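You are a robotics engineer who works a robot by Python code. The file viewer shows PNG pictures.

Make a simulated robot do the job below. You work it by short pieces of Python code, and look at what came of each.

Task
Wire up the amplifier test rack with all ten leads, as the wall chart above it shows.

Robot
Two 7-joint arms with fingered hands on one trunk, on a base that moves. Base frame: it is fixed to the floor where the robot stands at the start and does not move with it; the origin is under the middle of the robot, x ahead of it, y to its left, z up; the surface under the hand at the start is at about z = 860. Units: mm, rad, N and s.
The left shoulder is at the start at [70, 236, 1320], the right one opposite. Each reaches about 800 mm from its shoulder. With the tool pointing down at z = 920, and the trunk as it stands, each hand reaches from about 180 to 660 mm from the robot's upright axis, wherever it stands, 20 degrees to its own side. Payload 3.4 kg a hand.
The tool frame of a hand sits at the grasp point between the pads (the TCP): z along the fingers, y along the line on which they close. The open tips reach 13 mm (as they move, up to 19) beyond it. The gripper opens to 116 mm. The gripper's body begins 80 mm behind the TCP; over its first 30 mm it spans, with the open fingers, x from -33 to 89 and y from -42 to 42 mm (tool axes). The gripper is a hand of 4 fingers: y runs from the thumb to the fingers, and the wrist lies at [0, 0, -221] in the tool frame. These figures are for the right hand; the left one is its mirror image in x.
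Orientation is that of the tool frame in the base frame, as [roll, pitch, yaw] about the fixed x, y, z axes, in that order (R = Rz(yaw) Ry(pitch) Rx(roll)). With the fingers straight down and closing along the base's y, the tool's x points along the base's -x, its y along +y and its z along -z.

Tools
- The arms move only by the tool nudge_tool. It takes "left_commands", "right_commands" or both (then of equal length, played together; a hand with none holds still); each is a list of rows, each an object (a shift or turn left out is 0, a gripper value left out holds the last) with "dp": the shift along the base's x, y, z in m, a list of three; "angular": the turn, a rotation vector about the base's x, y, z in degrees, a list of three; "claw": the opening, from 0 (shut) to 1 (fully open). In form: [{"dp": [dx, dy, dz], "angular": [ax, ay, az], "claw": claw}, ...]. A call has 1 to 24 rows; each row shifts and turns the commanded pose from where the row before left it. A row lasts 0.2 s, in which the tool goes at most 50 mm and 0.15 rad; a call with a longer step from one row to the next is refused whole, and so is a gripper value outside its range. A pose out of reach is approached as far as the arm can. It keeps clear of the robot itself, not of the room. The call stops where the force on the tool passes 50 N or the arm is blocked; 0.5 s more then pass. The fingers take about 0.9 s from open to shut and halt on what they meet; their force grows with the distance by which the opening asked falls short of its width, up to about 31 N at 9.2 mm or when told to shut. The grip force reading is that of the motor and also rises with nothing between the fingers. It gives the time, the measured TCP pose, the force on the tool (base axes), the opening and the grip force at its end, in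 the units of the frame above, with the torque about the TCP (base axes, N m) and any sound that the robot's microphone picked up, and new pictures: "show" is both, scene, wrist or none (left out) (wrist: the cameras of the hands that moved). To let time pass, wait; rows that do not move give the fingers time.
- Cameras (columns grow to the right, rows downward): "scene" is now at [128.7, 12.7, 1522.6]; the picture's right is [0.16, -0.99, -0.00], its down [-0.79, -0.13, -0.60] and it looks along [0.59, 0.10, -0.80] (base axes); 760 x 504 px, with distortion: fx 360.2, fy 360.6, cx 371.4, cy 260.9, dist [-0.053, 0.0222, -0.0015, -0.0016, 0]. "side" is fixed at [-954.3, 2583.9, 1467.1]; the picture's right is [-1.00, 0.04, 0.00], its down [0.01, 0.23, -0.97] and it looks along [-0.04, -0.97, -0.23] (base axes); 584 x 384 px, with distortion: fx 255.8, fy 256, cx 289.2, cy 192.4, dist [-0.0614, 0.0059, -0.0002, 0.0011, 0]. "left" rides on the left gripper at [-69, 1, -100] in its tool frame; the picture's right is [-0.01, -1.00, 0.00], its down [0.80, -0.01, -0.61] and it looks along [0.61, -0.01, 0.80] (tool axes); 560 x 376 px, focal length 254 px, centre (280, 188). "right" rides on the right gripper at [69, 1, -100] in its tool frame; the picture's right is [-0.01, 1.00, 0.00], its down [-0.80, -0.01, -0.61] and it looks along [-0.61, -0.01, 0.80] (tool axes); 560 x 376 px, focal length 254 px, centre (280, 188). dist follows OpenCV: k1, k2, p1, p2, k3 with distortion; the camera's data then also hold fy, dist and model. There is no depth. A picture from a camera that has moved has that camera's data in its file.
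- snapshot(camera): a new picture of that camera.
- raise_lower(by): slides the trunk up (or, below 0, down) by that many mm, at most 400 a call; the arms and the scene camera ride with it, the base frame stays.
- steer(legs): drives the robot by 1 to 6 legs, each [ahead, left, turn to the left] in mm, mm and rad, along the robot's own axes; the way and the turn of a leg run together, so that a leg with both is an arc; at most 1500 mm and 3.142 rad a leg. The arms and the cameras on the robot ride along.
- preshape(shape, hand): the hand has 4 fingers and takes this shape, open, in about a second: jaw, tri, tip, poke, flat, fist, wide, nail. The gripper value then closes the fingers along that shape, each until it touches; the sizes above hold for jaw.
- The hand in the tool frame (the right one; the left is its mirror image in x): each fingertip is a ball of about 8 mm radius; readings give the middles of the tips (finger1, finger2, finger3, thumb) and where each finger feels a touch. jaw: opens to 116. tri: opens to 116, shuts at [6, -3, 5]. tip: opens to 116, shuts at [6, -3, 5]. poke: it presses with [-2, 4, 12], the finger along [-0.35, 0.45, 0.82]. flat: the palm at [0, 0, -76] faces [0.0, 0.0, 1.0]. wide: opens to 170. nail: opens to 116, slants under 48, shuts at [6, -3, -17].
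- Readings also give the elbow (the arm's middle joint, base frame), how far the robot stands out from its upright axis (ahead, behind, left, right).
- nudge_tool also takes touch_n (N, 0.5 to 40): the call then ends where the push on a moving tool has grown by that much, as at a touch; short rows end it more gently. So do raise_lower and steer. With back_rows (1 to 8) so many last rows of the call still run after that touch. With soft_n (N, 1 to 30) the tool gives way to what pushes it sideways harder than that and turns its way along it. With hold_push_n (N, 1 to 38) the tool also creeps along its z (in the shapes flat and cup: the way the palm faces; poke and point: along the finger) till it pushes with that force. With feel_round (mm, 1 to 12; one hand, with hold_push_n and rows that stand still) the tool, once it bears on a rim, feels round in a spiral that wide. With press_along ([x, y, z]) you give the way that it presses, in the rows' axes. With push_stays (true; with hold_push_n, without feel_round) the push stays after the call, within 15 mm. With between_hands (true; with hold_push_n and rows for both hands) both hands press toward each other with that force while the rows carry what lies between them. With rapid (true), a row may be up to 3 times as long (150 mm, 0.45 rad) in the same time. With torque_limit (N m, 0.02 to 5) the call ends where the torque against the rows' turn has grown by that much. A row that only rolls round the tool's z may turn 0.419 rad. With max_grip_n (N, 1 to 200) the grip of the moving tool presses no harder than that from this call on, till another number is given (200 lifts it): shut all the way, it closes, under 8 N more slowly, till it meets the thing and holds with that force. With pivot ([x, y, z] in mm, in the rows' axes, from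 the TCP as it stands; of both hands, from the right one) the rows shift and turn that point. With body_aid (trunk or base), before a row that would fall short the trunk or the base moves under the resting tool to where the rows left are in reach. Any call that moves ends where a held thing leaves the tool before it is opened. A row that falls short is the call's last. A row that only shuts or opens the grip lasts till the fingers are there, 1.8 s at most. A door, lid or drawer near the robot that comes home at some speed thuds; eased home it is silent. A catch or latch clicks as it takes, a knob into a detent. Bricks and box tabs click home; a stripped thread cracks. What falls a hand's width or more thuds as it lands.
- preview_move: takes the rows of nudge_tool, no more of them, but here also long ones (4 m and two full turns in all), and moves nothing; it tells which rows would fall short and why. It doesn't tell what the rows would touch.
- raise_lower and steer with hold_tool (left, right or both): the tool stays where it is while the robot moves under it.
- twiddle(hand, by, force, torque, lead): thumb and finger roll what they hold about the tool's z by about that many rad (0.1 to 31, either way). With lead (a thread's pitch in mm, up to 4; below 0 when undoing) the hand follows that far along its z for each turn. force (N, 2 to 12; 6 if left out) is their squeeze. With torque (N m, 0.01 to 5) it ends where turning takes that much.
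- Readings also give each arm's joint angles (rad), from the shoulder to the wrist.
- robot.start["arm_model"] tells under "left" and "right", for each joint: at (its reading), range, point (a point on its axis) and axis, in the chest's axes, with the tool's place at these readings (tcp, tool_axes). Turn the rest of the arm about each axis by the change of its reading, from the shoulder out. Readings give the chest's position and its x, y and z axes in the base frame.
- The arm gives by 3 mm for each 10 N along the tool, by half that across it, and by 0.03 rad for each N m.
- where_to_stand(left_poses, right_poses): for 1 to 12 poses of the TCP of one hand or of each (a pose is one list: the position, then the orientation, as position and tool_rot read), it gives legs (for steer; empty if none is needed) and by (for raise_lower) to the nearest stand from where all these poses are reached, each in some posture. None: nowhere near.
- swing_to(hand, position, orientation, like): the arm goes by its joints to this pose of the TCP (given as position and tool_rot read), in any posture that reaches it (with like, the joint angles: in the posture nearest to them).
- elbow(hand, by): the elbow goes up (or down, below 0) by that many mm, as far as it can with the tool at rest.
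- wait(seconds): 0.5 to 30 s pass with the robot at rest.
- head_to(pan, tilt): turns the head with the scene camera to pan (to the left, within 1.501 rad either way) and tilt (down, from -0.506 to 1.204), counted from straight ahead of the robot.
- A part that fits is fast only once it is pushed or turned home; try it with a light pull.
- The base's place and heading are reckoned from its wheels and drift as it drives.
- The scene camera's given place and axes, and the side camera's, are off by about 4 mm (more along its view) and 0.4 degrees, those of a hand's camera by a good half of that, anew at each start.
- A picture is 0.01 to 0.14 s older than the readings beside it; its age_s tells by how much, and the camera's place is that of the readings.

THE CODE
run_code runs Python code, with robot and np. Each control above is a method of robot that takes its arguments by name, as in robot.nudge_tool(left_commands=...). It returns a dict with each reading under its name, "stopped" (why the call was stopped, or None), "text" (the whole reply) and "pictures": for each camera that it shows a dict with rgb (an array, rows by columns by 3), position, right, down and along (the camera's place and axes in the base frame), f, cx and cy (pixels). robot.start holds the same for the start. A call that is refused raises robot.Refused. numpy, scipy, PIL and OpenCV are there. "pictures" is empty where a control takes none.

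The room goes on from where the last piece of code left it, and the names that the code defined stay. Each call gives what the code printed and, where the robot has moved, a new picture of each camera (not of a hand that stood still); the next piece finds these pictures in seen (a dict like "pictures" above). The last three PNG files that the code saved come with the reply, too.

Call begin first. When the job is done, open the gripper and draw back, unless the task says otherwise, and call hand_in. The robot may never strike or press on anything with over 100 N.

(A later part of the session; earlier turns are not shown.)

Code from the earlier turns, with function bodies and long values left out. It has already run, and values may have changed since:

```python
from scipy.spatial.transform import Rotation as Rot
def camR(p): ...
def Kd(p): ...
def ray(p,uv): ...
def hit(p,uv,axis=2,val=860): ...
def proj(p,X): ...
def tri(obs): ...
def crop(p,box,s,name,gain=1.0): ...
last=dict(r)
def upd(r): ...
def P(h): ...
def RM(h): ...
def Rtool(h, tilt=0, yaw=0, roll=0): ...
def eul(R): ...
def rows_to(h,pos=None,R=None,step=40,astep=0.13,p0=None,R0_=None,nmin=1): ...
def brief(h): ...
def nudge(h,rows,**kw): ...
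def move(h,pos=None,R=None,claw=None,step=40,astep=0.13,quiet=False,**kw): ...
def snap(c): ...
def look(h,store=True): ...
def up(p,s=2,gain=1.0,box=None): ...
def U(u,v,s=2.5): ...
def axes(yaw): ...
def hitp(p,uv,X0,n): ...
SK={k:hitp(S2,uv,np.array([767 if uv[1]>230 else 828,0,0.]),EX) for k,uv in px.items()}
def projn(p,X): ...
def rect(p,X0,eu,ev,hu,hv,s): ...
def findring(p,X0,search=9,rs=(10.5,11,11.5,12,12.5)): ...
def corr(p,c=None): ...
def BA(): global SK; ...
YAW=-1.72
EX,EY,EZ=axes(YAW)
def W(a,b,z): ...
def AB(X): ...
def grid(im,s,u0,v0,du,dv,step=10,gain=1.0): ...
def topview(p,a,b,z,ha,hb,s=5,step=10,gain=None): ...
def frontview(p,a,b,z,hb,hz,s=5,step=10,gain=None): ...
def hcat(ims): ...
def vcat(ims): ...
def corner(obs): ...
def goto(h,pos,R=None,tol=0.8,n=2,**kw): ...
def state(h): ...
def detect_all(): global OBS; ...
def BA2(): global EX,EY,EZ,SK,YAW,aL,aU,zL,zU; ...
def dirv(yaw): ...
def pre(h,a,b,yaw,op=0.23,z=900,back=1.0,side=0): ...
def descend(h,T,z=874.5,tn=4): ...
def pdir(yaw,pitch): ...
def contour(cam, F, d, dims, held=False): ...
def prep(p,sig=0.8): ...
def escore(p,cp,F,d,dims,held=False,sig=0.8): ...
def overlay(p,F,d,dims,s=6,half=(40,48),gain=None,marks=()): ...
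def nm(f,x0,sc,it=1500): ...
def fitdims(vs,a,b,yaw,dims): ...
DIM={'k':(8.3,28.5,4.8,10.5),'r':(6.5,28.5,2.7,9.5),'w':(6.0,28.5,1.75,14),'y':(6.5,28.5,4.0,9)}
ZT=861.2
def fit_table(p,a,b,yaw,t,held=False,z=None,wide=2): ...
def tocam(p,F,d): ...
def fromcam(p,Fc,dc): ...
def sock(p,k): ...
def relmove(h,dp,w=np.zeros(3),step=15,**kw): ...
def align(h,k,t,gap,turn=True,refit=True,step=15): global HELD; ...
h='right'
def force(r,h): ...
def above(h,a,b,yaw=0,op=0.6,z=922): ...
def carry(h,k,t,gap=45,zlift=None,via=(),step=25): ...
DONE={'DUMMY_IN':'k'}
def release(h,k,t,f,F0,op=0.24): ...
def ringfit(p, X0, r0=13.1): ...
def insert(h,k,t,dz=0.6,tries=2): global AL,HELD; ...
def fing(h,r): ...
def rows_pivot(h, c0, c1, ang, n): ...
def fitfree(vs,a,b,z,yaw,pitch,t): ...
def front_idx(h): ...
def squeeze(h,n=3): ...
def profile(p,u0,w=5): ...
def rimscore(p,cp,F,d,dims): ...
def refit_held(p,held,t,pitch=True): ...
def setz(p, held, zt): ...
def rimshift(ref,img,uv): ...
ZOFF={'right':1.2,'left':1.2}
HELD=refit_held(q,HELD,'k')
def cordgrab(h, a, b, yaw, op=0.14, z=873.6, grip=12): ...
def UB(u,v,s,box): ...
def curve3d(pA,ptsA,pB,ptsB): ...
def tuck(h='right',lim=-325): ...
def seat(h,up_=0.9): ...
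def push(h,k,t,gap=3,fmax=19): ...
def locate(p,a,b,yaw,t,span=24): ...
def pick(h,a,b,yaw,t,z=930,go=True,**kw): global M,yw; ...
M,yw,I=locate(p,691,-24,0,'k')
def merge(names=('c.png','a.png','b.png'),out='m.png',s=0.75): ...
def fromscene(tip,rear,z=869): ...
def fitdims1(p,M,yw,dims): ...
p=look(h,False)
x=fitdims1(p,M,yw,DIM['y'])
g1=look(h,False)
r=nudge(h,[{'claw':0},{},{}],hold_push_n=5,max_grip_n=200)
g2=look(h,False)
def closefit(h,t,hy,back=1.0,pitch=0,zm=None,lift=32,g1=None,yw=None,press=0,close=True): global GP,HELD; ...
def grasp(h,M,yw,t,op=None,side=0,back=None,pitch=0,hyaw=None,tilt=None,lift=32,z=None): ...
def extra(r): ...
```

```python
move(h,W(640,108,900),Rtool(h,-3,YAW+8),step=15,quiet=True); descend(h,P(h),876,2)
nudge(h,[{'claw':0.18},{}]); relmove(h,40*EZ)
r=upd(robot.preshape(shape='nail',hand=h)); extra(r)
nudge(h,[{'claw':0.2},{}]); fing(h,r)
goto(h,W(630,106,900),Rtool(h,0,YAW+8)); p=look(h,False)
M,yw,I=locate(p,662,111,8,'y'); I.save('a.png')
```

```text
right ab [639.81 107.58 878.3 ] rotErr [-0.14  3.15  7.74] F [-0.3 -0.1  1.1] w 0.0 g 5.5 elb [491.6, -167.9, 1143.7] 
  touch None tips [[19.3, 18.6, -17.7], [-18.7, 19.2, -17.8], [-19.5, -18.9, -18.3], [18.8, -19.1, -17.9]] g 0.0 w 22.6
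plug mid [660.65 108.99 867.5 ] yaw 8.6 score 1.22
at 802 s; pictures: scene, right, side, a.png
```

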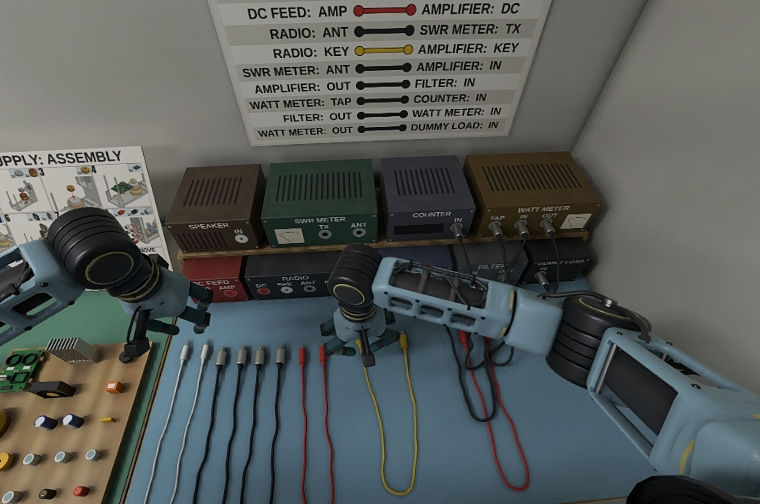

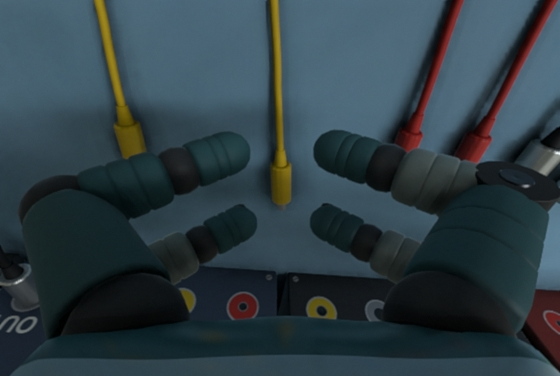

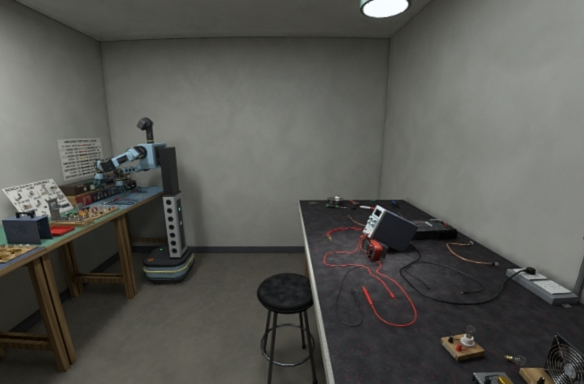

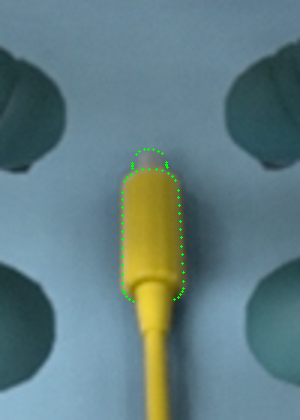

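```python
def nailgrasp(h,M,yw,t,op=0.19,back=2.0,tilt=-1.5,g0=5,lift=32,hyaw=None,press=3):
    global HELD,GP
    hy=yw if hyaw is None else hyaw
    d=dirv(hy);R=Rtool(h,tilt,YAW+hy);fx=np.array([-19. if h=='right' else 19.,0,-18])
    T=W(M[0],M[1],874)-back*d-R@fx;zt=T[2]
    goto(h,np.array([T[0],T[1],zt+22]),R,claw=op)
    r=descend(h,T,zt,3)
    if r['stopped'] and P(h)[2]>zt+1.5:
        print('BLOCKED'); up(look(h,False),3,1.5,(100,100,460,376)).save('a.png'); return False
    r=nudge(h,[{'dp':[0,0,-0.001]}]*12,touch_n=3); r=nudge(h,[{}]*5,hold_push_n=press); print('  pressed z',P(h)[2],r.get(h+'_touch'))
    g1=look(h,False)
    r=nudge(h,[{'claw':0},{}],hold_push_n=press,max_grip_n=g0); squeeze(h,2)
    r=nudge(h,[{'claw':0},{}],max_grip_n=200); squeeze(h,2)
    g2=look(h,False);cp=corr(g2);dims=DIM[t];zm=ZT+dims[0];best=None
    M0=g2['tcp']+g2['Rt']@(fx+np.array([0,np.array(last[h+'_fingertips'])[1:3,1].mean(),0]))+back*d
    for da in(-3,0,3):
        x=np.array([M0@EX+da,M0@EY,hy])
        for sig in(1.5,0.8):
            s=nm(lambda x:-escore(g2,cp,W(x[0],x[1],zm)+14.2*pdir(x[2],0),pdir(x[2],0),dims,True,sig),x,[1,1,2],150);x=s.x
        if best is None or s.fun<best.fun: best=s
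    x=best.x;dd=pdir(x[2],0);F=W(x[0],x[1],zm)+14.2*dd;mt=(F-14.2*dd-g2['tcp'])@g2['Rt']
    print('  mid in tool',mt,'yaw in hand',round(x[2]-hy,1),'score',round(-best.fun,2),'grip',last[h+'_grip_force'])
    HELD=tocam(g2,F,dd)
    nudge(h,[{'dp':[0,0,lift/4000]}]*4); g3=look(h,False); GP=(g1,g2,g3); c,gap=squeeze(h,4)
    uv=projn(corr(g2),F-28*dd+3*EZ); sh=rimshift(g2['rgb'],g3['rgb'],uv); print('  shift on lifting',int(sh[0]),int(sh[1]),'grip',last[h+'_grip_force'])
    hcat([up(g1,1.6,1.5,(150,70,410,310)),overlay(g2,F,dd,dims,4),overlay(g3,*fromcam(g3,*HELD),dims,4)]).save('a.png')
    return c is not None and last[h+'_grip_force']>20
print(nailgrasp(h,M,yw,'y'))
```

```text
right ab [638.66 105.75 855.6 ] rotErr [0.26 1.28 8.76] F [-0.2  0.2  0.4] w 22.1 g 0.1 elb [485.7, -169.3, 1134.2] 
  pressed z 851.8 [None, [-23.0, 16.7, -8.4], [-22.7, -16.7, -9.4], None]
  front gap 24.2 mid 0.1 z -18.0 | rear gap 12.8 | contacts [-17.5    6.1  -17.6  -19.05  -5.9  -17.05] 2
  front gap 18.8 mid -1.6 z -20.0 | rear gap 11.7 | contacts [-18.05   3.65 -18.9  -18.95  -6.5  -17.05] 2
  mid in tool [-23.92   2.33 -15.02] yaw in hand -1.1 score 1.09 grip 31.0
  front gap 18.8 mid -1.6 z -20.0 | rear gap 11.7 | contacts [-18.25   4.   -17.73 -18.88  -6.22 -16.93] 4
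  shift on lifting 1 -1 grip 31.2
True
at 820 s; pictures: scene, right, side, a.png
```

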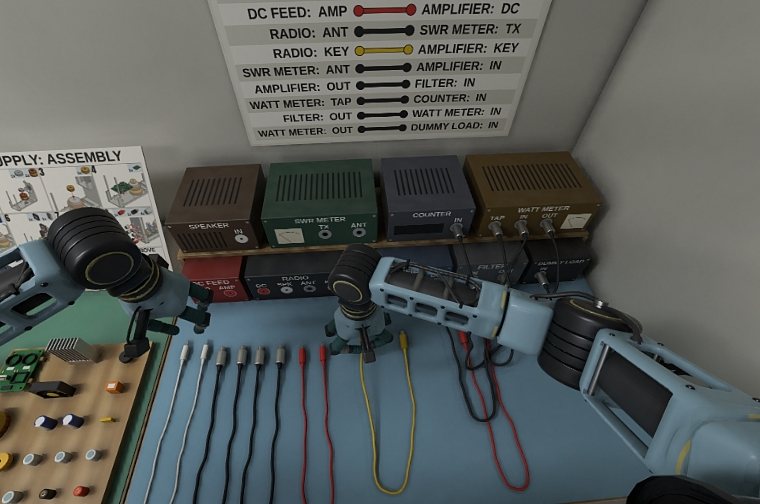

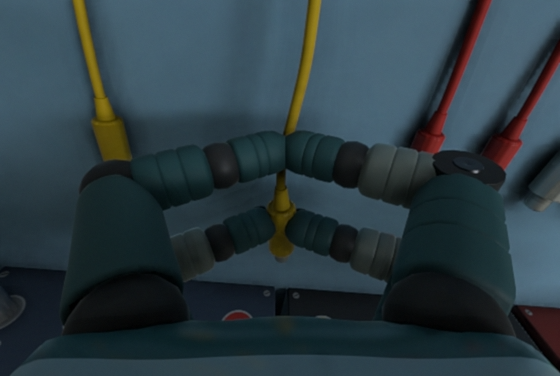

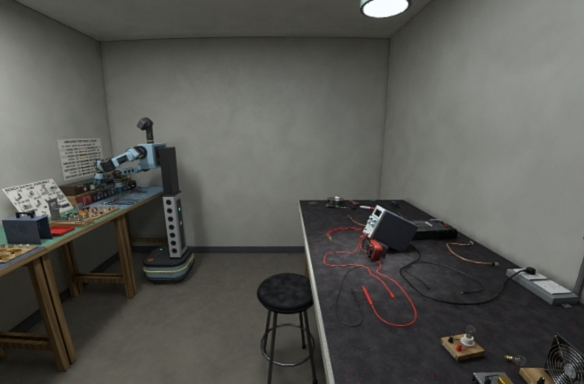

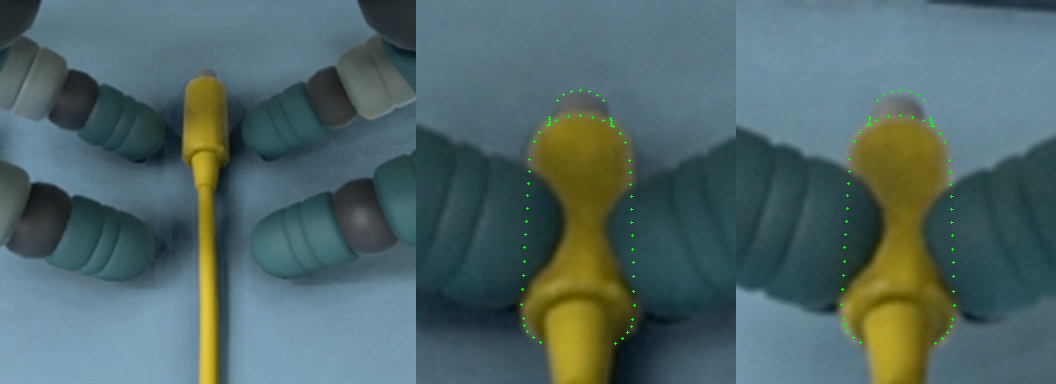

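```python
def carry(h,k,t,gap=42,zlift=None,via=(),step=25):
    p=look(h,False);F,d=fromcam(p,*HELD);tipT=(F+DIM[t][3]*d-p['tcp'])@p['Rt'];Rf=Rtool(h,0,YAW)
    tgt=SK[k]-gap*EX-Rf@tipT
    z=max(tgt[2],P(h)[2]) if zlift is None else zlift
    for v in [np.array([*P(h)[:2],z])]+[W(*v) for v in via]+[np.array([*tgt[:2],z]),tgt]:
        R=Rf if np.linalg.norm(v[:2]-tgt[:2])<5 else None
        if np.linalg.norm(v-P(h))<4: continue
        r=move(h,v,R,step=step,quiet=True)
        F=np.linalg.norm(last[h+'_wrist_force'])
        if r['stopped'] or F>3.5: state(h); print('CARRY STOP'); return False
    state(h); return last[h+'_grip_force']>20
def align(h,k,t,gap,turn=True,refit=True,step=15):
    global HELD
    p=look(h,False)
    if refit: HELD=refit_held(p,HELD,t,pitch=(t=='k'))
    F,d=fromcam(p,*HELD);tip=F+DIM[t][3]*d;f=sock(p,k)
    ok=f is not None and f['lo']>0.012 and 12<f['r']<14.2
    S=f['X'] if ok else SK[k]
    w=np.zeros(3)
    if turn:
        c=np.cross(d,EX);w=c/np.linalg.norm(c)*np.arcsin(np.linalg.norm(c))
    tip2=p['tcp']+Rot.from_rotvec(w).apply(tip-p['tcp'])
    dp=S-gap*EX-tip2
    print('  align',np.round(AB(tip-S),1),np.round(AB(S-SK[k])[1:],1),'' if ok else 'NO RING',np.round(np.degrees(w)[1:],1))
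    relmove(h,dp,w,step); return p,F,d,S
def release(h,k,t,f,F0,op=None):
    nail=last[h+'_shape']=='nail'; op=op or(0.17 if nail else 0.24)
    r=nudge(h,[{'dp':(-EX*(f/2.3)/2000).tolist()}]*2+[{},{}]);log=[force(r,h)[0]-F0[0]];a0=P(h)@EX
    for i in range(5):
        if log[-1]>1.8: break
        r=nudge(h,[{'dp':(-EX*0.0009).tolist()},{},{}]);log.append(force(r,h)[0]-F0[0])
    print('  pull test',np.round(log,1),'moved',round(P(h)@EX-a0,1))
    r=nudge(h,[{'dp':(EX*(log[-1]+4)/2.3/2000).tolist()}]*2+[{},{}])
    r=nudge(h,[{'claw':op},{},{}]); q1=look(h,False); print('  open F',force(r,h))
    relmove(h,-4*EX); relmove(h,42*EZ-8*EX,step=10); relmove(h,-22*EX+6*EZ); q2=look(h,False)
    DONE[k]=t
    return q1,q2,log[-1]>1.8
def insert(h,k,t,dz=0.5,tries=2):
    global AL,HELD
    a1=align(h,k,t,22); a2=align(h,k,t,18,refit=False); a3=align(h,k,t,3,turn=False,refit=False); AL=a3
    q0=look(h,False);S=ringfit(q0,SK[k])[0];F,d=fromcam(q0,*HELD);e=AB(F+DIM[t][3]*d-S);print('  near',e)
    ims=[overlay(q0,F,d,DIM[t],4,marks=[S])]
    relmove(h,-e[1]*EY+(dz-np.clip(e[2],-1,1)*0.5)*EZ)
    gap=3
    for tr in range(tries+1):
        res,f,F0=push(h,k,t,gap)
        q=look(h,False);S=ringfit(q,SK[k])[0];F,d=fromcam(q,*HELD)
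        ims.append(overlay(q,F,d,DIM[t],4,marks=[S]))
        if res!='miss' or tr==tries: break
        cp=corr(q);tip=F+DIM[t][3]*d;v=tip-cp['position'];T=cp['position']+v*((S-cp['position'])@EX)/(v@EX);e=AB(T-S);print('  contact offset',e)
        relmove(h,-(f/2.2+3)*EX);relmove(h,-e[1]*EY-e[2]*EZ)
    if res=='home':
        q1,q2,ok=release(h,k,t,f,F0)
        c=np.array([559,375])-projn(corr(q2),SK[k]-14*EX);c=c.astype(int)
        ims+=[up(q2,4,1.7 if h=='right' else 1.3,(c[0]-45,c[1]-48,c[0]+45,c[1]+48))]
    hcat(ims).save('b.png'); state(h); return res
r=upd(robot.raise_lower(by=-60,hold_tool='both')); extra(r); squeeze(h)
if carry(h,'RADIO_KEY','y'): insert(h,'RADIO_KEY','y')
```

```text
front gap 20.3 mid -0.8 z -19.0 | rear gap 11.2 | contacts [-17.8    3.9  -17.37 -19.    -6.03 -16.83] 3
right ab [679.6  159.47 881.4 ] rotErr [ 0.08 -0.46  0.16] F [ 0.2 -0.2  0.1] w 0.1 g 31.1 elb [517.4, -121.0, 1109.5] 
  refit [-1.21  0.23  1.17 -0.01] 0.911 0.995 pitch 2.0
  align [-43.9   2.9   1.5] [-0.3 -0.9]  [ 2.  -0.2]
  align [-20.9   0.7  -0.9] [-1.2 -0. ]  [-0.   0.1]
  align [-17.7  -0.5  -0.5] [-0.4 -0.6]  [0. 0.]
  near [-2.48 -0.07 -1.12]
  >> heard: snap
  push home -1.4:-0(0,-0) -0.5:1(-1,1) -0.2:4(-0,1) 0.6:5(-0,1) 1.3:7(-0,1) 2.0:9(0,2) 2.9:10(-1,2) 5.2:9(-1,2) 6.7:9(-1,2) 6.7:13(-1,1)[0,-2]
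  pull test [0.3 5. ] moved -0.1
  open F [-0.71 -0.05  0.59]
right ab [696.22 155.56 930.1 ] rotErr [ 0.14  1.54 -0.12] F [-0.4  0.9  0. ] w 20.7 g 0.0 elb [528.8, -114.2, 1127.1]
at 853 s; pictures: scene, right, side, b.png
```

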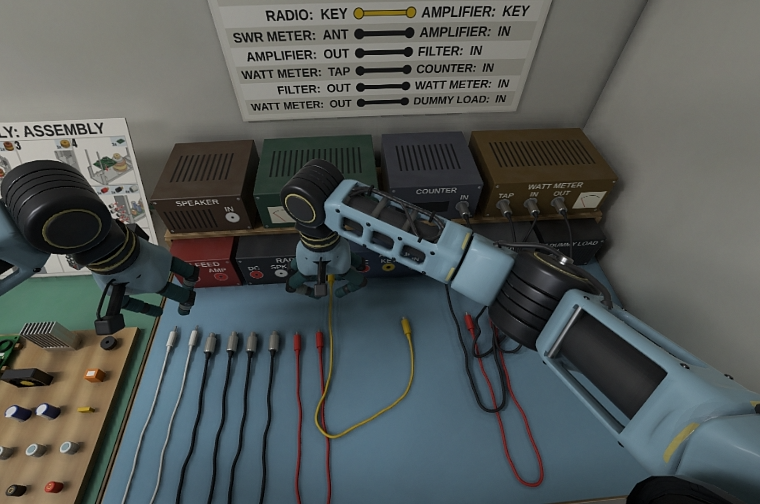

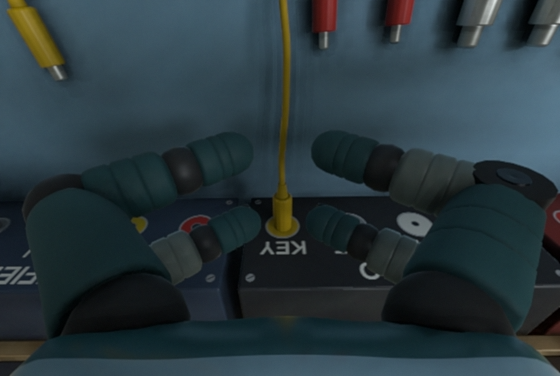

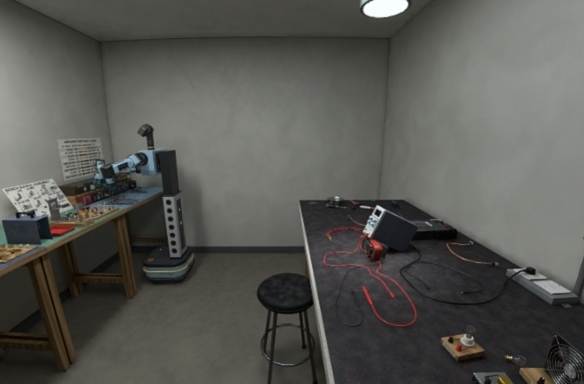

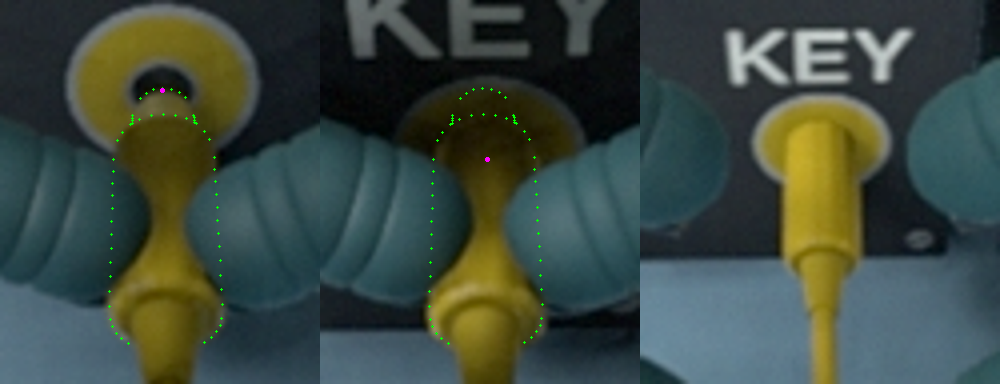

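```python
def npick(h,a,b,yaw,t,z=905,go=True,**kw):
    global M,yw
    if last[h+'_shape']!='nail': upd(robot.preshape(shape='nail',hand=h))
    d=dirv(yaw); nudge(h,[{'claw':0.3}])
    zz=max(P(h)[2],z); move(h,W(a,b,zz)-30*d,Rtool(h,0,YAW+yaw),quiet=True); move(h,W(a,b,z)-30*d,Rtool(h,0,YAW+yaw),quiet=True); state(h)
    p=look(h,False); M,yw,I=locate(p,a,b,yaw,t)
    hcat([I,topview(p,a-15,b,868,70,70,3)]).save('c.png')
    if go and np.hypot(M[0]-a,M[1]-b)<9 and abs(yw-yaw)<15: return nailgrasp(h,M,yw,t,**kw)
    print('NOT GRASPED'); return False
merge(out='old.jpg')
p=look(h,False);M,yw,I=locate(p,643,20,8,'y')
if npick(h,M[0],M[1],yw,'y') and carry(h,'AMP_KEY','y'): insert(h,'AMP_KEY','y',dz=0.8)
merge()
```

```text
plug mid [644.99  19.78 867.5 ] yaw 4.0 score 1.18
right ab [614.67  16.9  903.1 ] rotErr [-0.15  0.4   4.19] F [ 0.2  0.3 -0.8] w 33.2 g 0.1 elb [466.1, -266.7, 1101.9] 
plug mid [646.33  18.42 867.5 ] yaw 6.1 score 1.19
right ab [623.9   15.87 856.3 ] rotErr [0.06 1.43 6.13] F [-0.3 -0.9  0.6] w 21.4 g 0.1 elb [461.4, -259.6, 1088.7] 
  pressed z 851.3 [None, [-22.6, 16.8, -7.8], [-22.9, -17.1, -8.2], None]
  front gap 24.8 mid -0.2 z -17.9 | rear gap 12.9 | contacts [-19.2    6.2  -17.75 -18.9   -5.4  -16.65] 2
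  front gap 22.2 mid 0.7 z -18.2 | rear gap 10.9 | contacts [-19.05   7.4  -14.7  -18.9   -5.4  -16.8 ] 2
  mid in tool [-22.84  -0.24 -15.57] yaw in hand -0.0 score 1.08 grip 7.1
  front gap 22.1 mid -0.0 z -18.0 | rear gap 10.9 | contacts [-19.1    5.22 -16.47 -18.02  -5.17 -15.73] 4
  shift on lifting -1 -2 grip 5.3
at 874 s; pictures: scene, right, side, m.png
```

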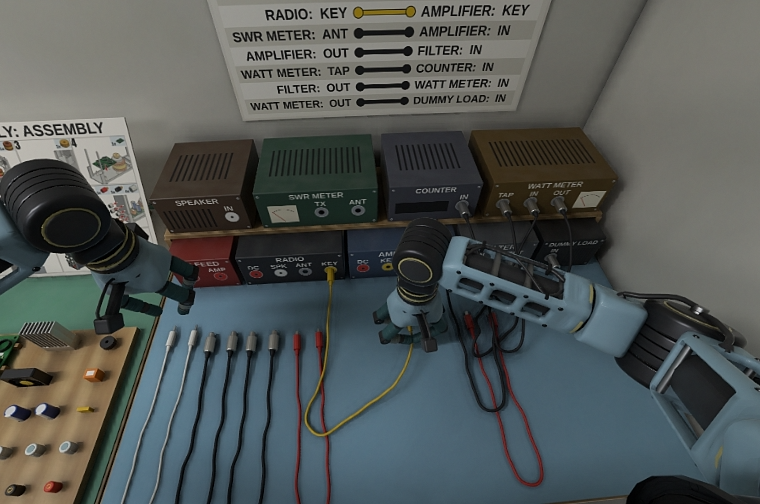

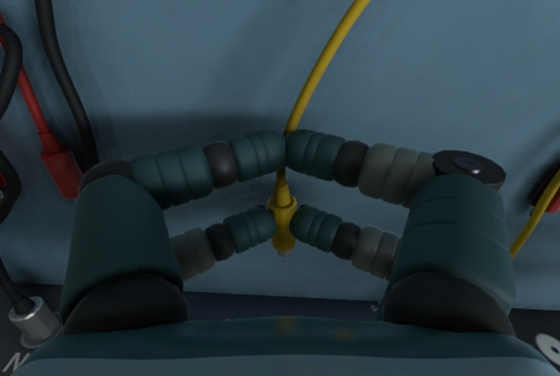

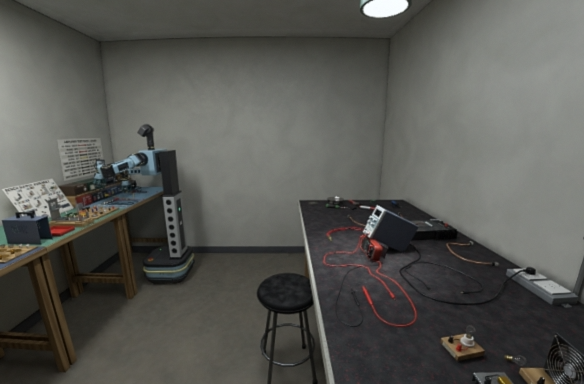

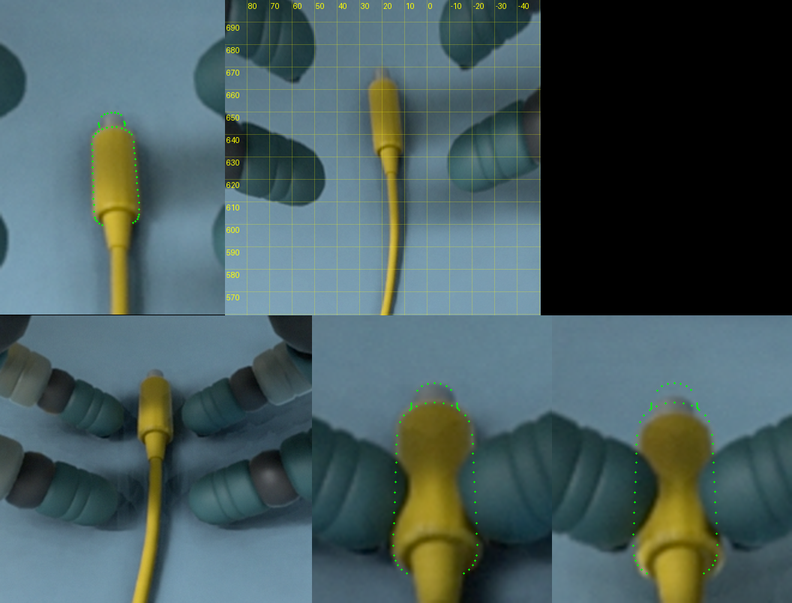

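```python
def nailclose(h,t,hy,back=2.0,press=6,lift=32,g0=None):
    global HELD,GP
    d=dirv(hy);fx=np.array([-19. if h=='right' else 19.,0,-18])
    r=nudge(h,[{'dp':[0,0,-0.001]}]*12,touch_n=3); r=nudge(h,[{}]*6,hold_push_n=press); print('  pressed z',P(h)[2],r.get(h+'_touch'))
    g1=look(h,False)
    if g0: r=nudge(h,[{'claw':0},{}],hold_push_n=press,max_grip_n=g0)
    r=nudge(h,[{'claw':0},{},{}],hold_push_n=press,max_grip_n=200); squeeze(h,2)
    g2=look(h,False);cp=corr(g2);dims=DIM[t];zm=ZT+dims[0];best=None
    M0=g2['tcp']+g2['Rt']@(fx+np.array([0,np.array(last[h+'_fingertips'])[1:3,1].mean(),0]))+back*d
    for da in(-3,0,3):
        x=np.array([M0@EX+da,M0@EY,hy])
        for sig in(1.5,0.8):
            s=nm(lambda x:-escore(g2,cp,W(x[0],x[1],zm)+14.2*pdir(x[2],0),pdir(x[2],0),dims,True,sig),x,[1,1,2],150);x=s.x
        if best is None or s.fun<best.fun: best=s
    x=best.x;dd=pdir(x[2],0);F=W(x[0],x[1],zm)+14.2*dd;mt=(F-14.2*dd-g2['tcp'])@g2['Rt']
    print('  mid in tool',mt,'yaw in hand',round(x[2]-hy,1),'score',round(-best.fun,2),'grip',last[h+'_grip_force'])
    HELD=tocam(g2,F,dd)
    if last[h+'_grip_force']>20: nudge(h,[{'dp':[0,0,lift/4000]}]*4)
    g3=look(h,False); GP=(g1,g2,g3); c,gap=squeeze(h,4)
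    uv=projn(corr(g2),F-28*dd+3*EZ); sh=rimshift(g2['rgb'],g3['rgb'],uv); print('  shift on lifting',int(sh[0]),int(sh[1]),'grip',last[h+'_grip_force'])
    hcat([up(g1,1.6,1.5,(150,70,410,310)),overlay(g2,F,dd,dims,4),overlay(g3,*fromcam(g3,*HELD),dims,4)]).save('a.png')
    return c is not None and last[h+'_grip_force']>20
descend(h,P(h),855,2); nudge(h,[{'claw':0.19},{}])
print(nailclose(h,'y',6,press=7))
```

```text
right ab [623.4   15.96 854.5 ] rotErr [-0.14  1.83  6.19] F [ 0.9 -0.5  1. ] w 0.0 g 5.0 elb [462.3, -259.0, 1091.7] 
  pressed z 851.2 [None, [-22.9, 16.4, -9.3], [-22.9, -17.5, -9.4], None]
  front gap 19.9 mid -1.2 z -20.1 | rear gap 9.7 | contacts [-17.85   5.05 -16.9  -19.15  -6.75 -19.  ] 2
  mid in tool [-22.18  -0.48 -18.73] yaw in hand -3.4 score 1.07 grip 30.5
  front gap 11.5 mid -0.8 z -20.5 | rear gap 9.4 | contacts None 0
  shift on lifting 0 -12 grip 31.3
False
at 890 s; pictures: scene, right, side, a.png
```

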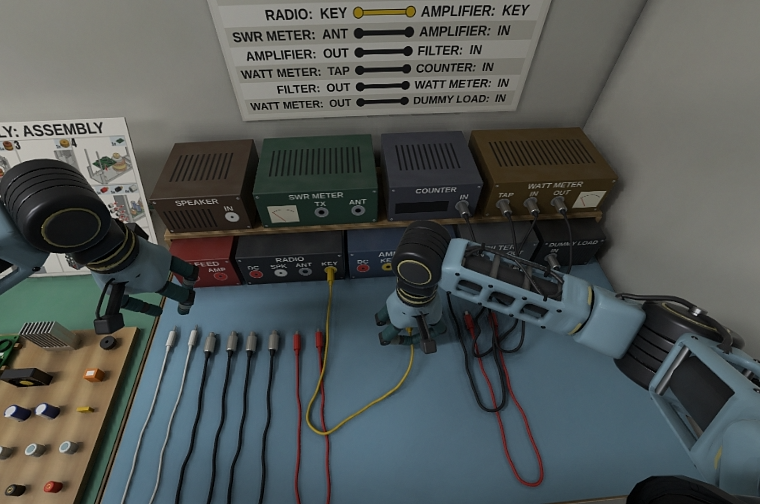

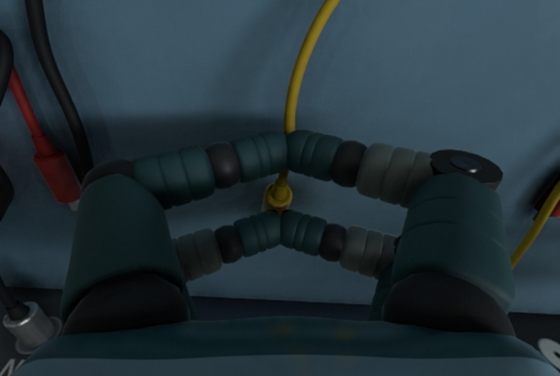

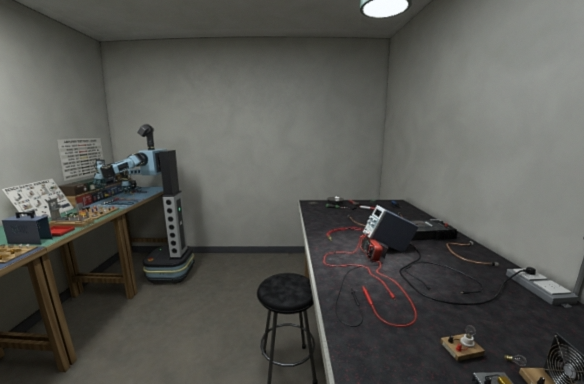

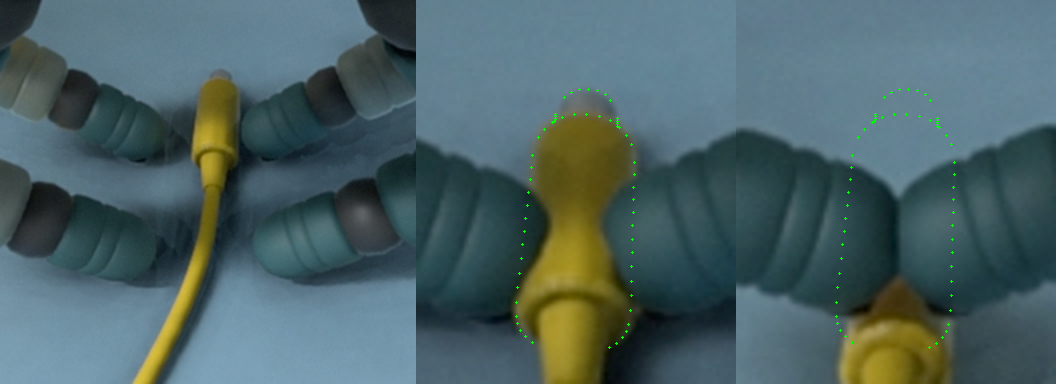

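```python
r=move(h,W(612,16,864.5),None,step=3,touch_n=2,quiet=True); state(h)
g=look(h,False)
nudge(h,[{'claw':0.2},{}]); relmove(h,25*EZ); nudge(h,[{'claw':0.3}]); p=look(h,False)
M,yw,I=locate(p,640,18,4,'y',span=36)
hcat([up(g,1.6,1.5,(150,70,410,330)),I,topview(p,630,15,868,70,70,3)]).save('a.png')
```

```text
right ab [613.39  16.26 866.5 ] rotErr [-0.02  1.72  6.19] F [-0.6 -0.4  0.8] w 0.0 g 8.8 elb [460.1, -262.9, 1090.4] 
plug mid [633.67   4.   867.5 ] yaw 1.5 score 1.17
at 896 s; pictures: scene, right, side, a.png
```

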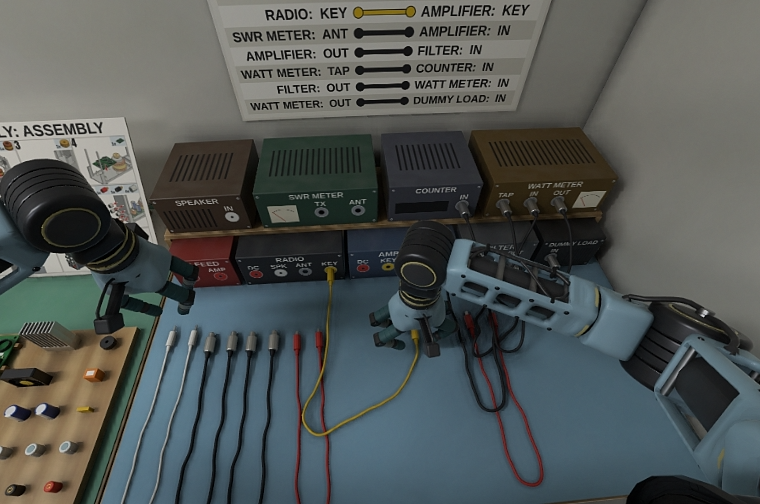

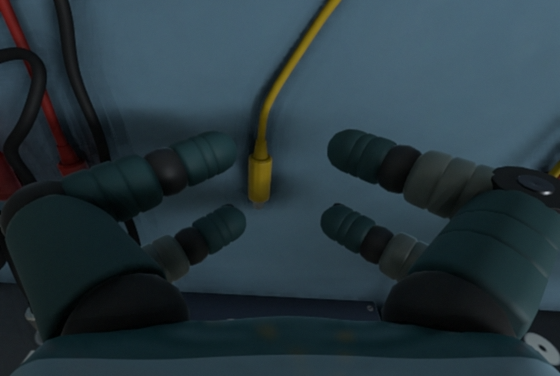

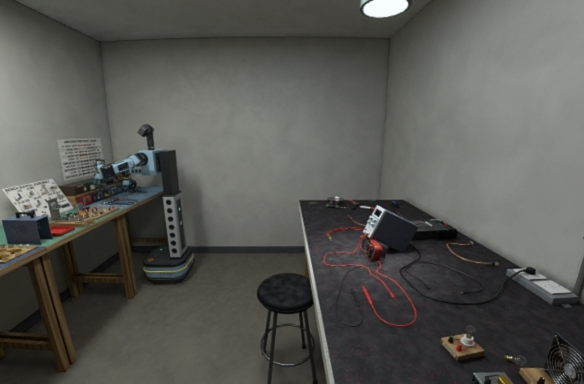

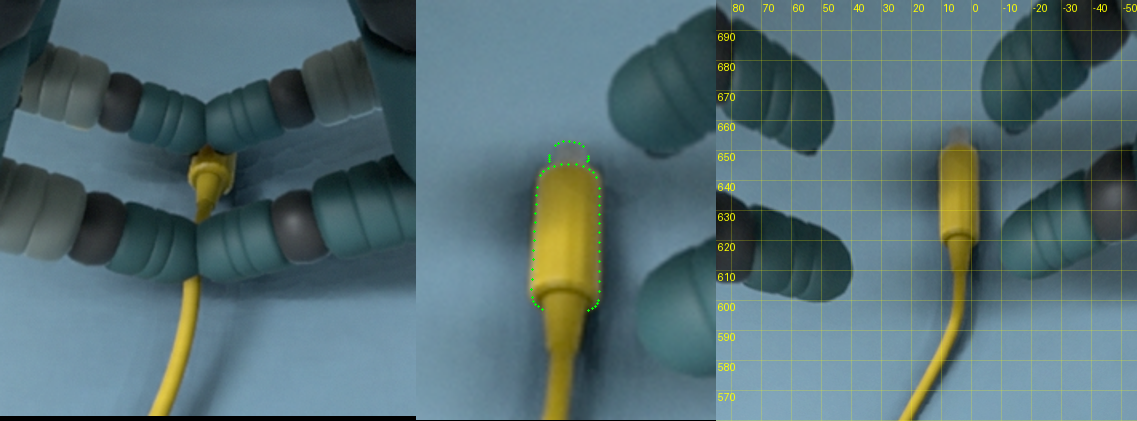

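```python
import inspect
def nailclose(h,t,hy,back=2.0,press=5,lift=32,g0=5,g=13):
    global HELD,GP
    d=dirv(hy);fx=np.array([-19. if h=='right' else 19.,0,-18 if last[h+'_shape']=='nail' else 4.5])
    r=nudge(h,[{'dp':[0,0,-0.001]}]*12,touch_n=3); r=nudge(h,[{}]*6,hold_push_n=press); print('  pressed z',P(h)[2],r.get(h+'_touch'))
    g1=look(h,False)
    if g0: r=nudge(h,[{'claw':0},{}],hold_push_n=press,max_grip_n=g0)
    r=nudge(h,[{'claw':0},{},{}],hold_push_n=press,max_grip_n=g)
    g2=look(h,False);cp=corr(g2);dims=DIM[t];zm=ZT+dims[0];best=None
    M0=g2['tcp']+g2['Rt']@(fx+np.array([0,np.array(last[h+'_fingertips'])[1:3,1].mean(),0]))+back*d
    for da in(-3,0,3):
        x=np.array([M0@EX+da,M0@EY,hy])
        for sig in(1.5,0.8):
            s=nm(lambda x:-escore(g2,cp,W(x[0],x[1],zm)+14.2*pdir(x[2],0),pdir(x[2],0),dims,True,sig),x,[1,1,2],150);x=s.x
        if best is None or s.fun<best.fun: best=s
    x=best.x;dd=pdir(x[2],0);F=W(x[0],x[1],zm)+14.2*dd;mt=(F-14.2*dd-g2['tcp'])@g2['Rt']
    print('  mid in tool',mt,'yaw in hand',round(x[2]-hy,1),'score',round(-best.fun,2),'grip',last[h+'_grip_force'])
    HELD=tocam(g2,F,dd)
    if last[h+'_grip_force']>g-3: nudge(h,[{'dp':[0,0,lift/4000]}]*4)
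    g3=look(h,False); GP=(g1,g2,g3); c,gap=squeeze(h,4)
    uv=projn(corr(g2),F-28*dd+3*EZ); sh=rimshift(g2['rgb'],g3['rgb'],uv); print('  shift on lifting',int(sh[0]),int(sh[1]),'grip',last[h+'_grip_force'])
    hcat([up(g1,1.6,1.5,(150,70,410,310)),overlay(g2,F,dd,dims,4),overlay(g3,*fromcam(g3,*HELD),dims,4)]).save('a.png')
    return c is not None and last[h+'_grip_force']>g-3 and abs(sh[1])<2
def nailgrasp(h,M,yw,t,op=0.18,back=2.0,tilt=-1.5,hyaw=None,**kw):
    hy=yw if hyaw is None else hyaw
    d=dirv(hy);R=Rtool(h,tilt,YAW+hy);fx=np.array([-19. if h=='right' else 19.,0,-18])
    T=W(M[0],M[1],874)-back*d-R@fx;zt=T[2]
    goto(h,np.array([T[0],T[1],zt+22]),R,claw=op)
    r=descend(h,T,zt,3)
    if r['stopped'] and P(h)[2]>zt+1.5:
        print('BLOCKED'); up(look(h,False),3,1.5,(100,100,460,376)).save('a.png'); return False
    return nailclose(h,t,hy,back,**kw)
ok=nailgrasp(h,M,yw,'y'); print(ok)
upd(robot.wait(seconds=8)); squeeze(h,4); q=look(h,False); F,d=fromcam(q,*HELD); print(rimshift(GP[2]['rgb'],q['rgb'],projn(corr(q),F-28*d+3*EZ)),last[h+'_grip_force'])
```

```text
right ab [613.2    2.35 858.7 ] rotErr [0.17 1.43 1.72] F [ 0.1 -0.1  0.8] w 20.7 g 0.2 elb [449.7, -274.0, 1087.2] 
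  pressed z 851.3 [None, [-23.2, 15.2, -9.5], [-22.8, -15.5, -8.6], None]
  mid in tool [-20.4    0.81 -16.99] yaw in hand -1.7 score 1.08 grip 13.1
  front gap 17.3 mid -0.5 z -18.8 | rear gap 11.5 | contacts [-19.38   5.88 -15.07 -18.83  -5.88 -16.43] 4
  shift on lifting 0 -1 grip 13.6
True
  front gap 18.2 mid 0.0 z -18.4 | rear gap 11.5 | contacts [-19.05   6.   -11.07 -18.93  -6.05 -11.05] 4
(np.int64(0), np.int64(-7), np.float32(0.93165386)) 13.2
at 923 s; pictures: scene, right, side, a.png
```

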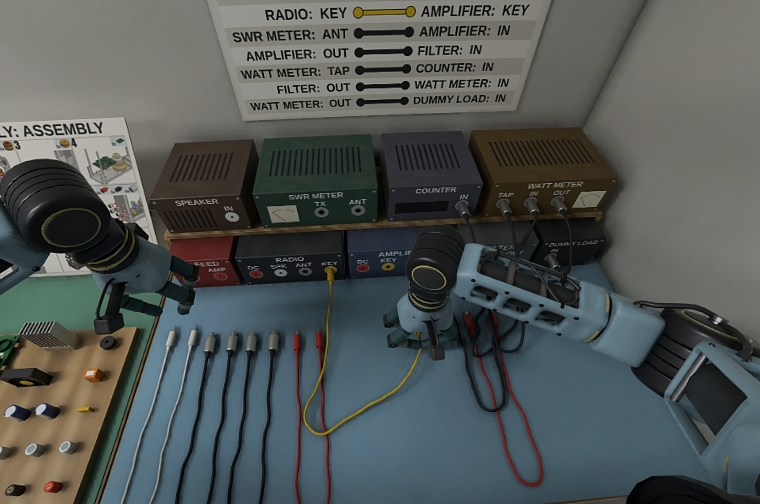

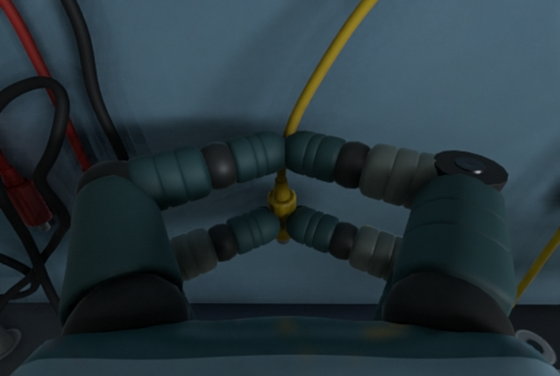

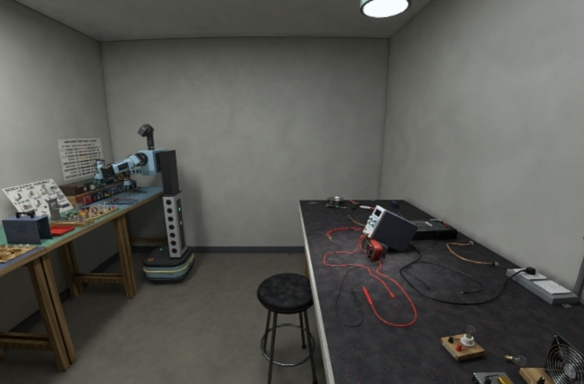

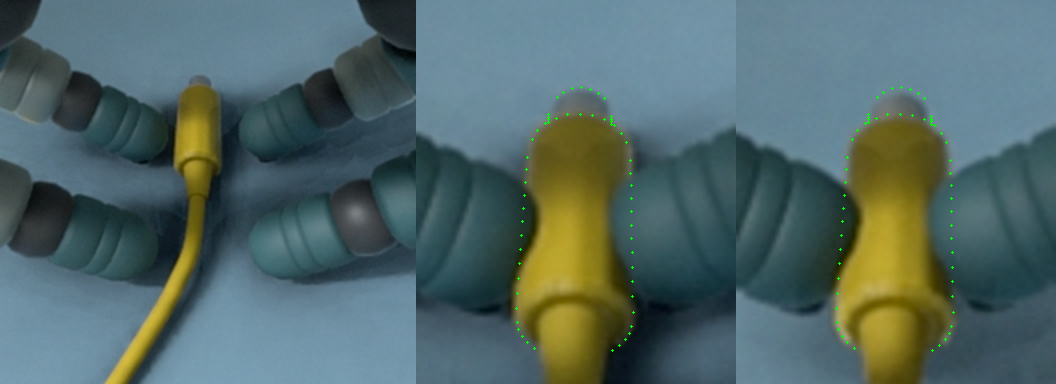

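```python
q0=q
move('left',W(640,260,990),Rtool('left',15,YAW-60),claw=1,quiet=True)
move('left',W(650,150,935),Rtool('left',40,YAW-90),quiet=True); state('left')
ps=look('left',False); q=look(h,False); squeeze(h,4); print(rimshift(q0['rgb'],q['rgb'],projn(corr(q),F-28*d+3*EZ)-np.array([0,7])),last[h+'_grip_force'])
c=(np.array([559,375])-projn(corr(ps),F-14*d)).astype(int)
hcat([up(ps,6,1.5,(c[0]-70,c[1]-45,c[0]+70,c[1]+45)),up(q,4,1.6,(235,110,325,245))]).save('a.png')
```

```text
left ab [652.35 150.47 935.  ] rotErr [-32.35 -30.6  -86.1 ] F [-0.4  0.4 -0.3] w 115.6 g 0.1 elb [449.1, 501.3, 1105.5] 
  front gap 18.2 mid 0.0 z -18.4 | rear gap 11.5 | contacts [-19.18   6.15 -11.22 -19.25  -6.4  -10.88] 4
(np.int64(0), np.int64(0), np.float32(0.9918685)) 13.4
at 930 s; pictures: scene, left, side, a.png
```

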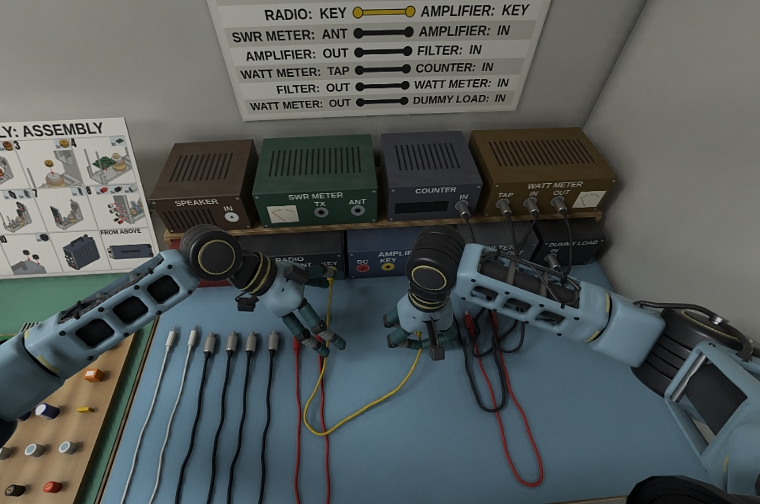

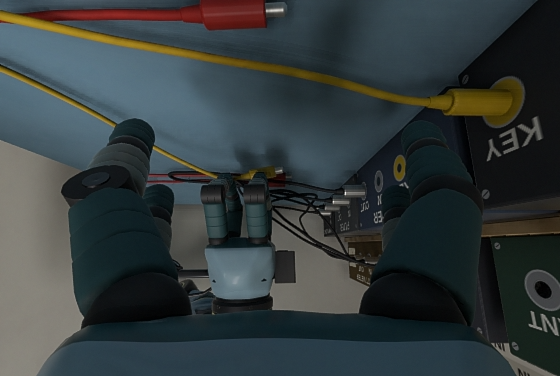

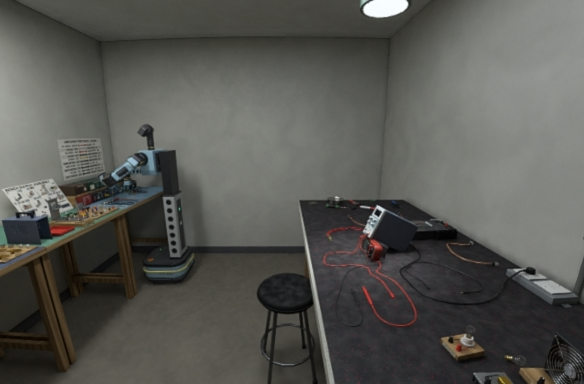

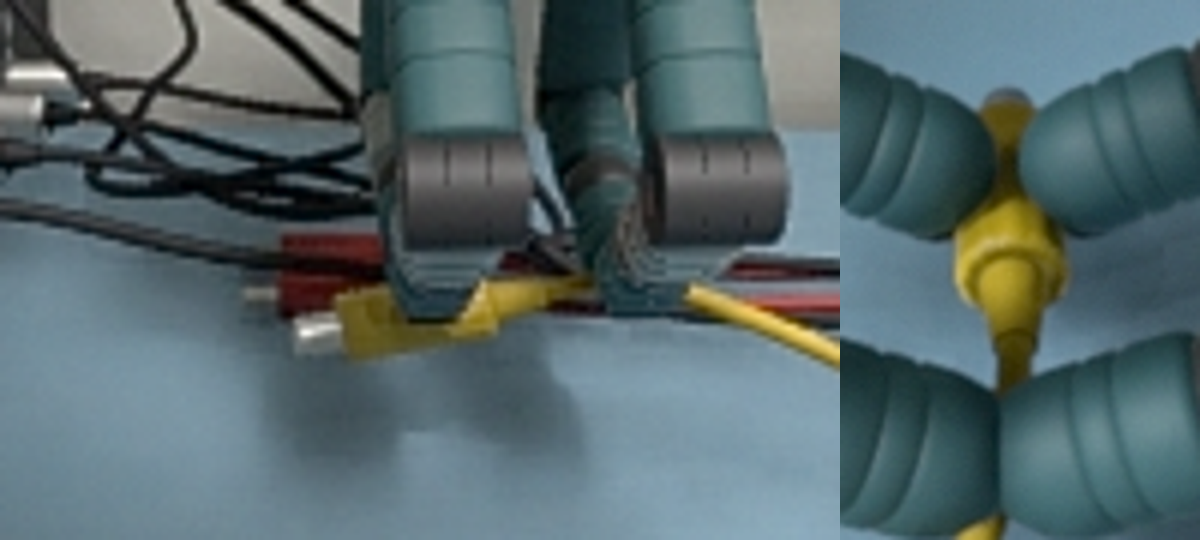

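```python
def fit2(q,ps,t,M0,yaw,pitch,w2=0.7):
    cq,cs=corr(q),corr(ps);dims=DIM[t];best=None
    def f(x,sig):
        d=pdir(x[3],x[4]);F=W(*x[:3])+14.2*d
        return -escore(q,cq,F,d,dims,True,sig)-w2*escore(ps,cs,F+x[5]*EX+x[6]*EZ,d,dims,True,sig)+0.01*(x[5]**2+x[6]**2)
    for dz in(-1.5,1.5):
        for da in(-2,0,2):
            x=np.array([M0[0]+da,M0[1],M0[2]+dz,yaw,pitch,0,0])
            for sig in(1.3,0.7):
                s=nm(lambda x:f(x,sig),x,[1,1,1,2,3,.5,.5],400);x=s.x
            if best is None or s.fun<best.fun: best=s
    x=best.x;d=pdir(x[3],x[4]);F=W(*x[:3])+14.2*d;print('fit2',x,round(best.fun,2),'mid in tool',(F-14.2*d-q['tcp'])@q['Rt'])
    return F,d,hcat([overlay(q,F,d,dims,5),overlay(ps,F+x[5]*EX+x[6]*EZ,d,dims,8,half=(35,30))])
F,d,I=fit2(q,ps,'y',AB(q['tcp']+q['Rt']@np.array([-20.4,0.5,-10.5])),0,-10); I.save('a.png'); HELD=tocam(q,F,d)
move('left',W(640,260,1000),Rtool('left',15,YAW-60),quiet=True); move('left',W(620,380,1000),Rtool('left',10,YAW),quiet=True)
```

```text
fit2 [634.45   3.61 890.08   2.46 -10.38   0.44   1.1 ] -1.75 mid in tool [-22.58   1.87  -7.61]
at 934 s; pictures: scene, left, side, a.png
```

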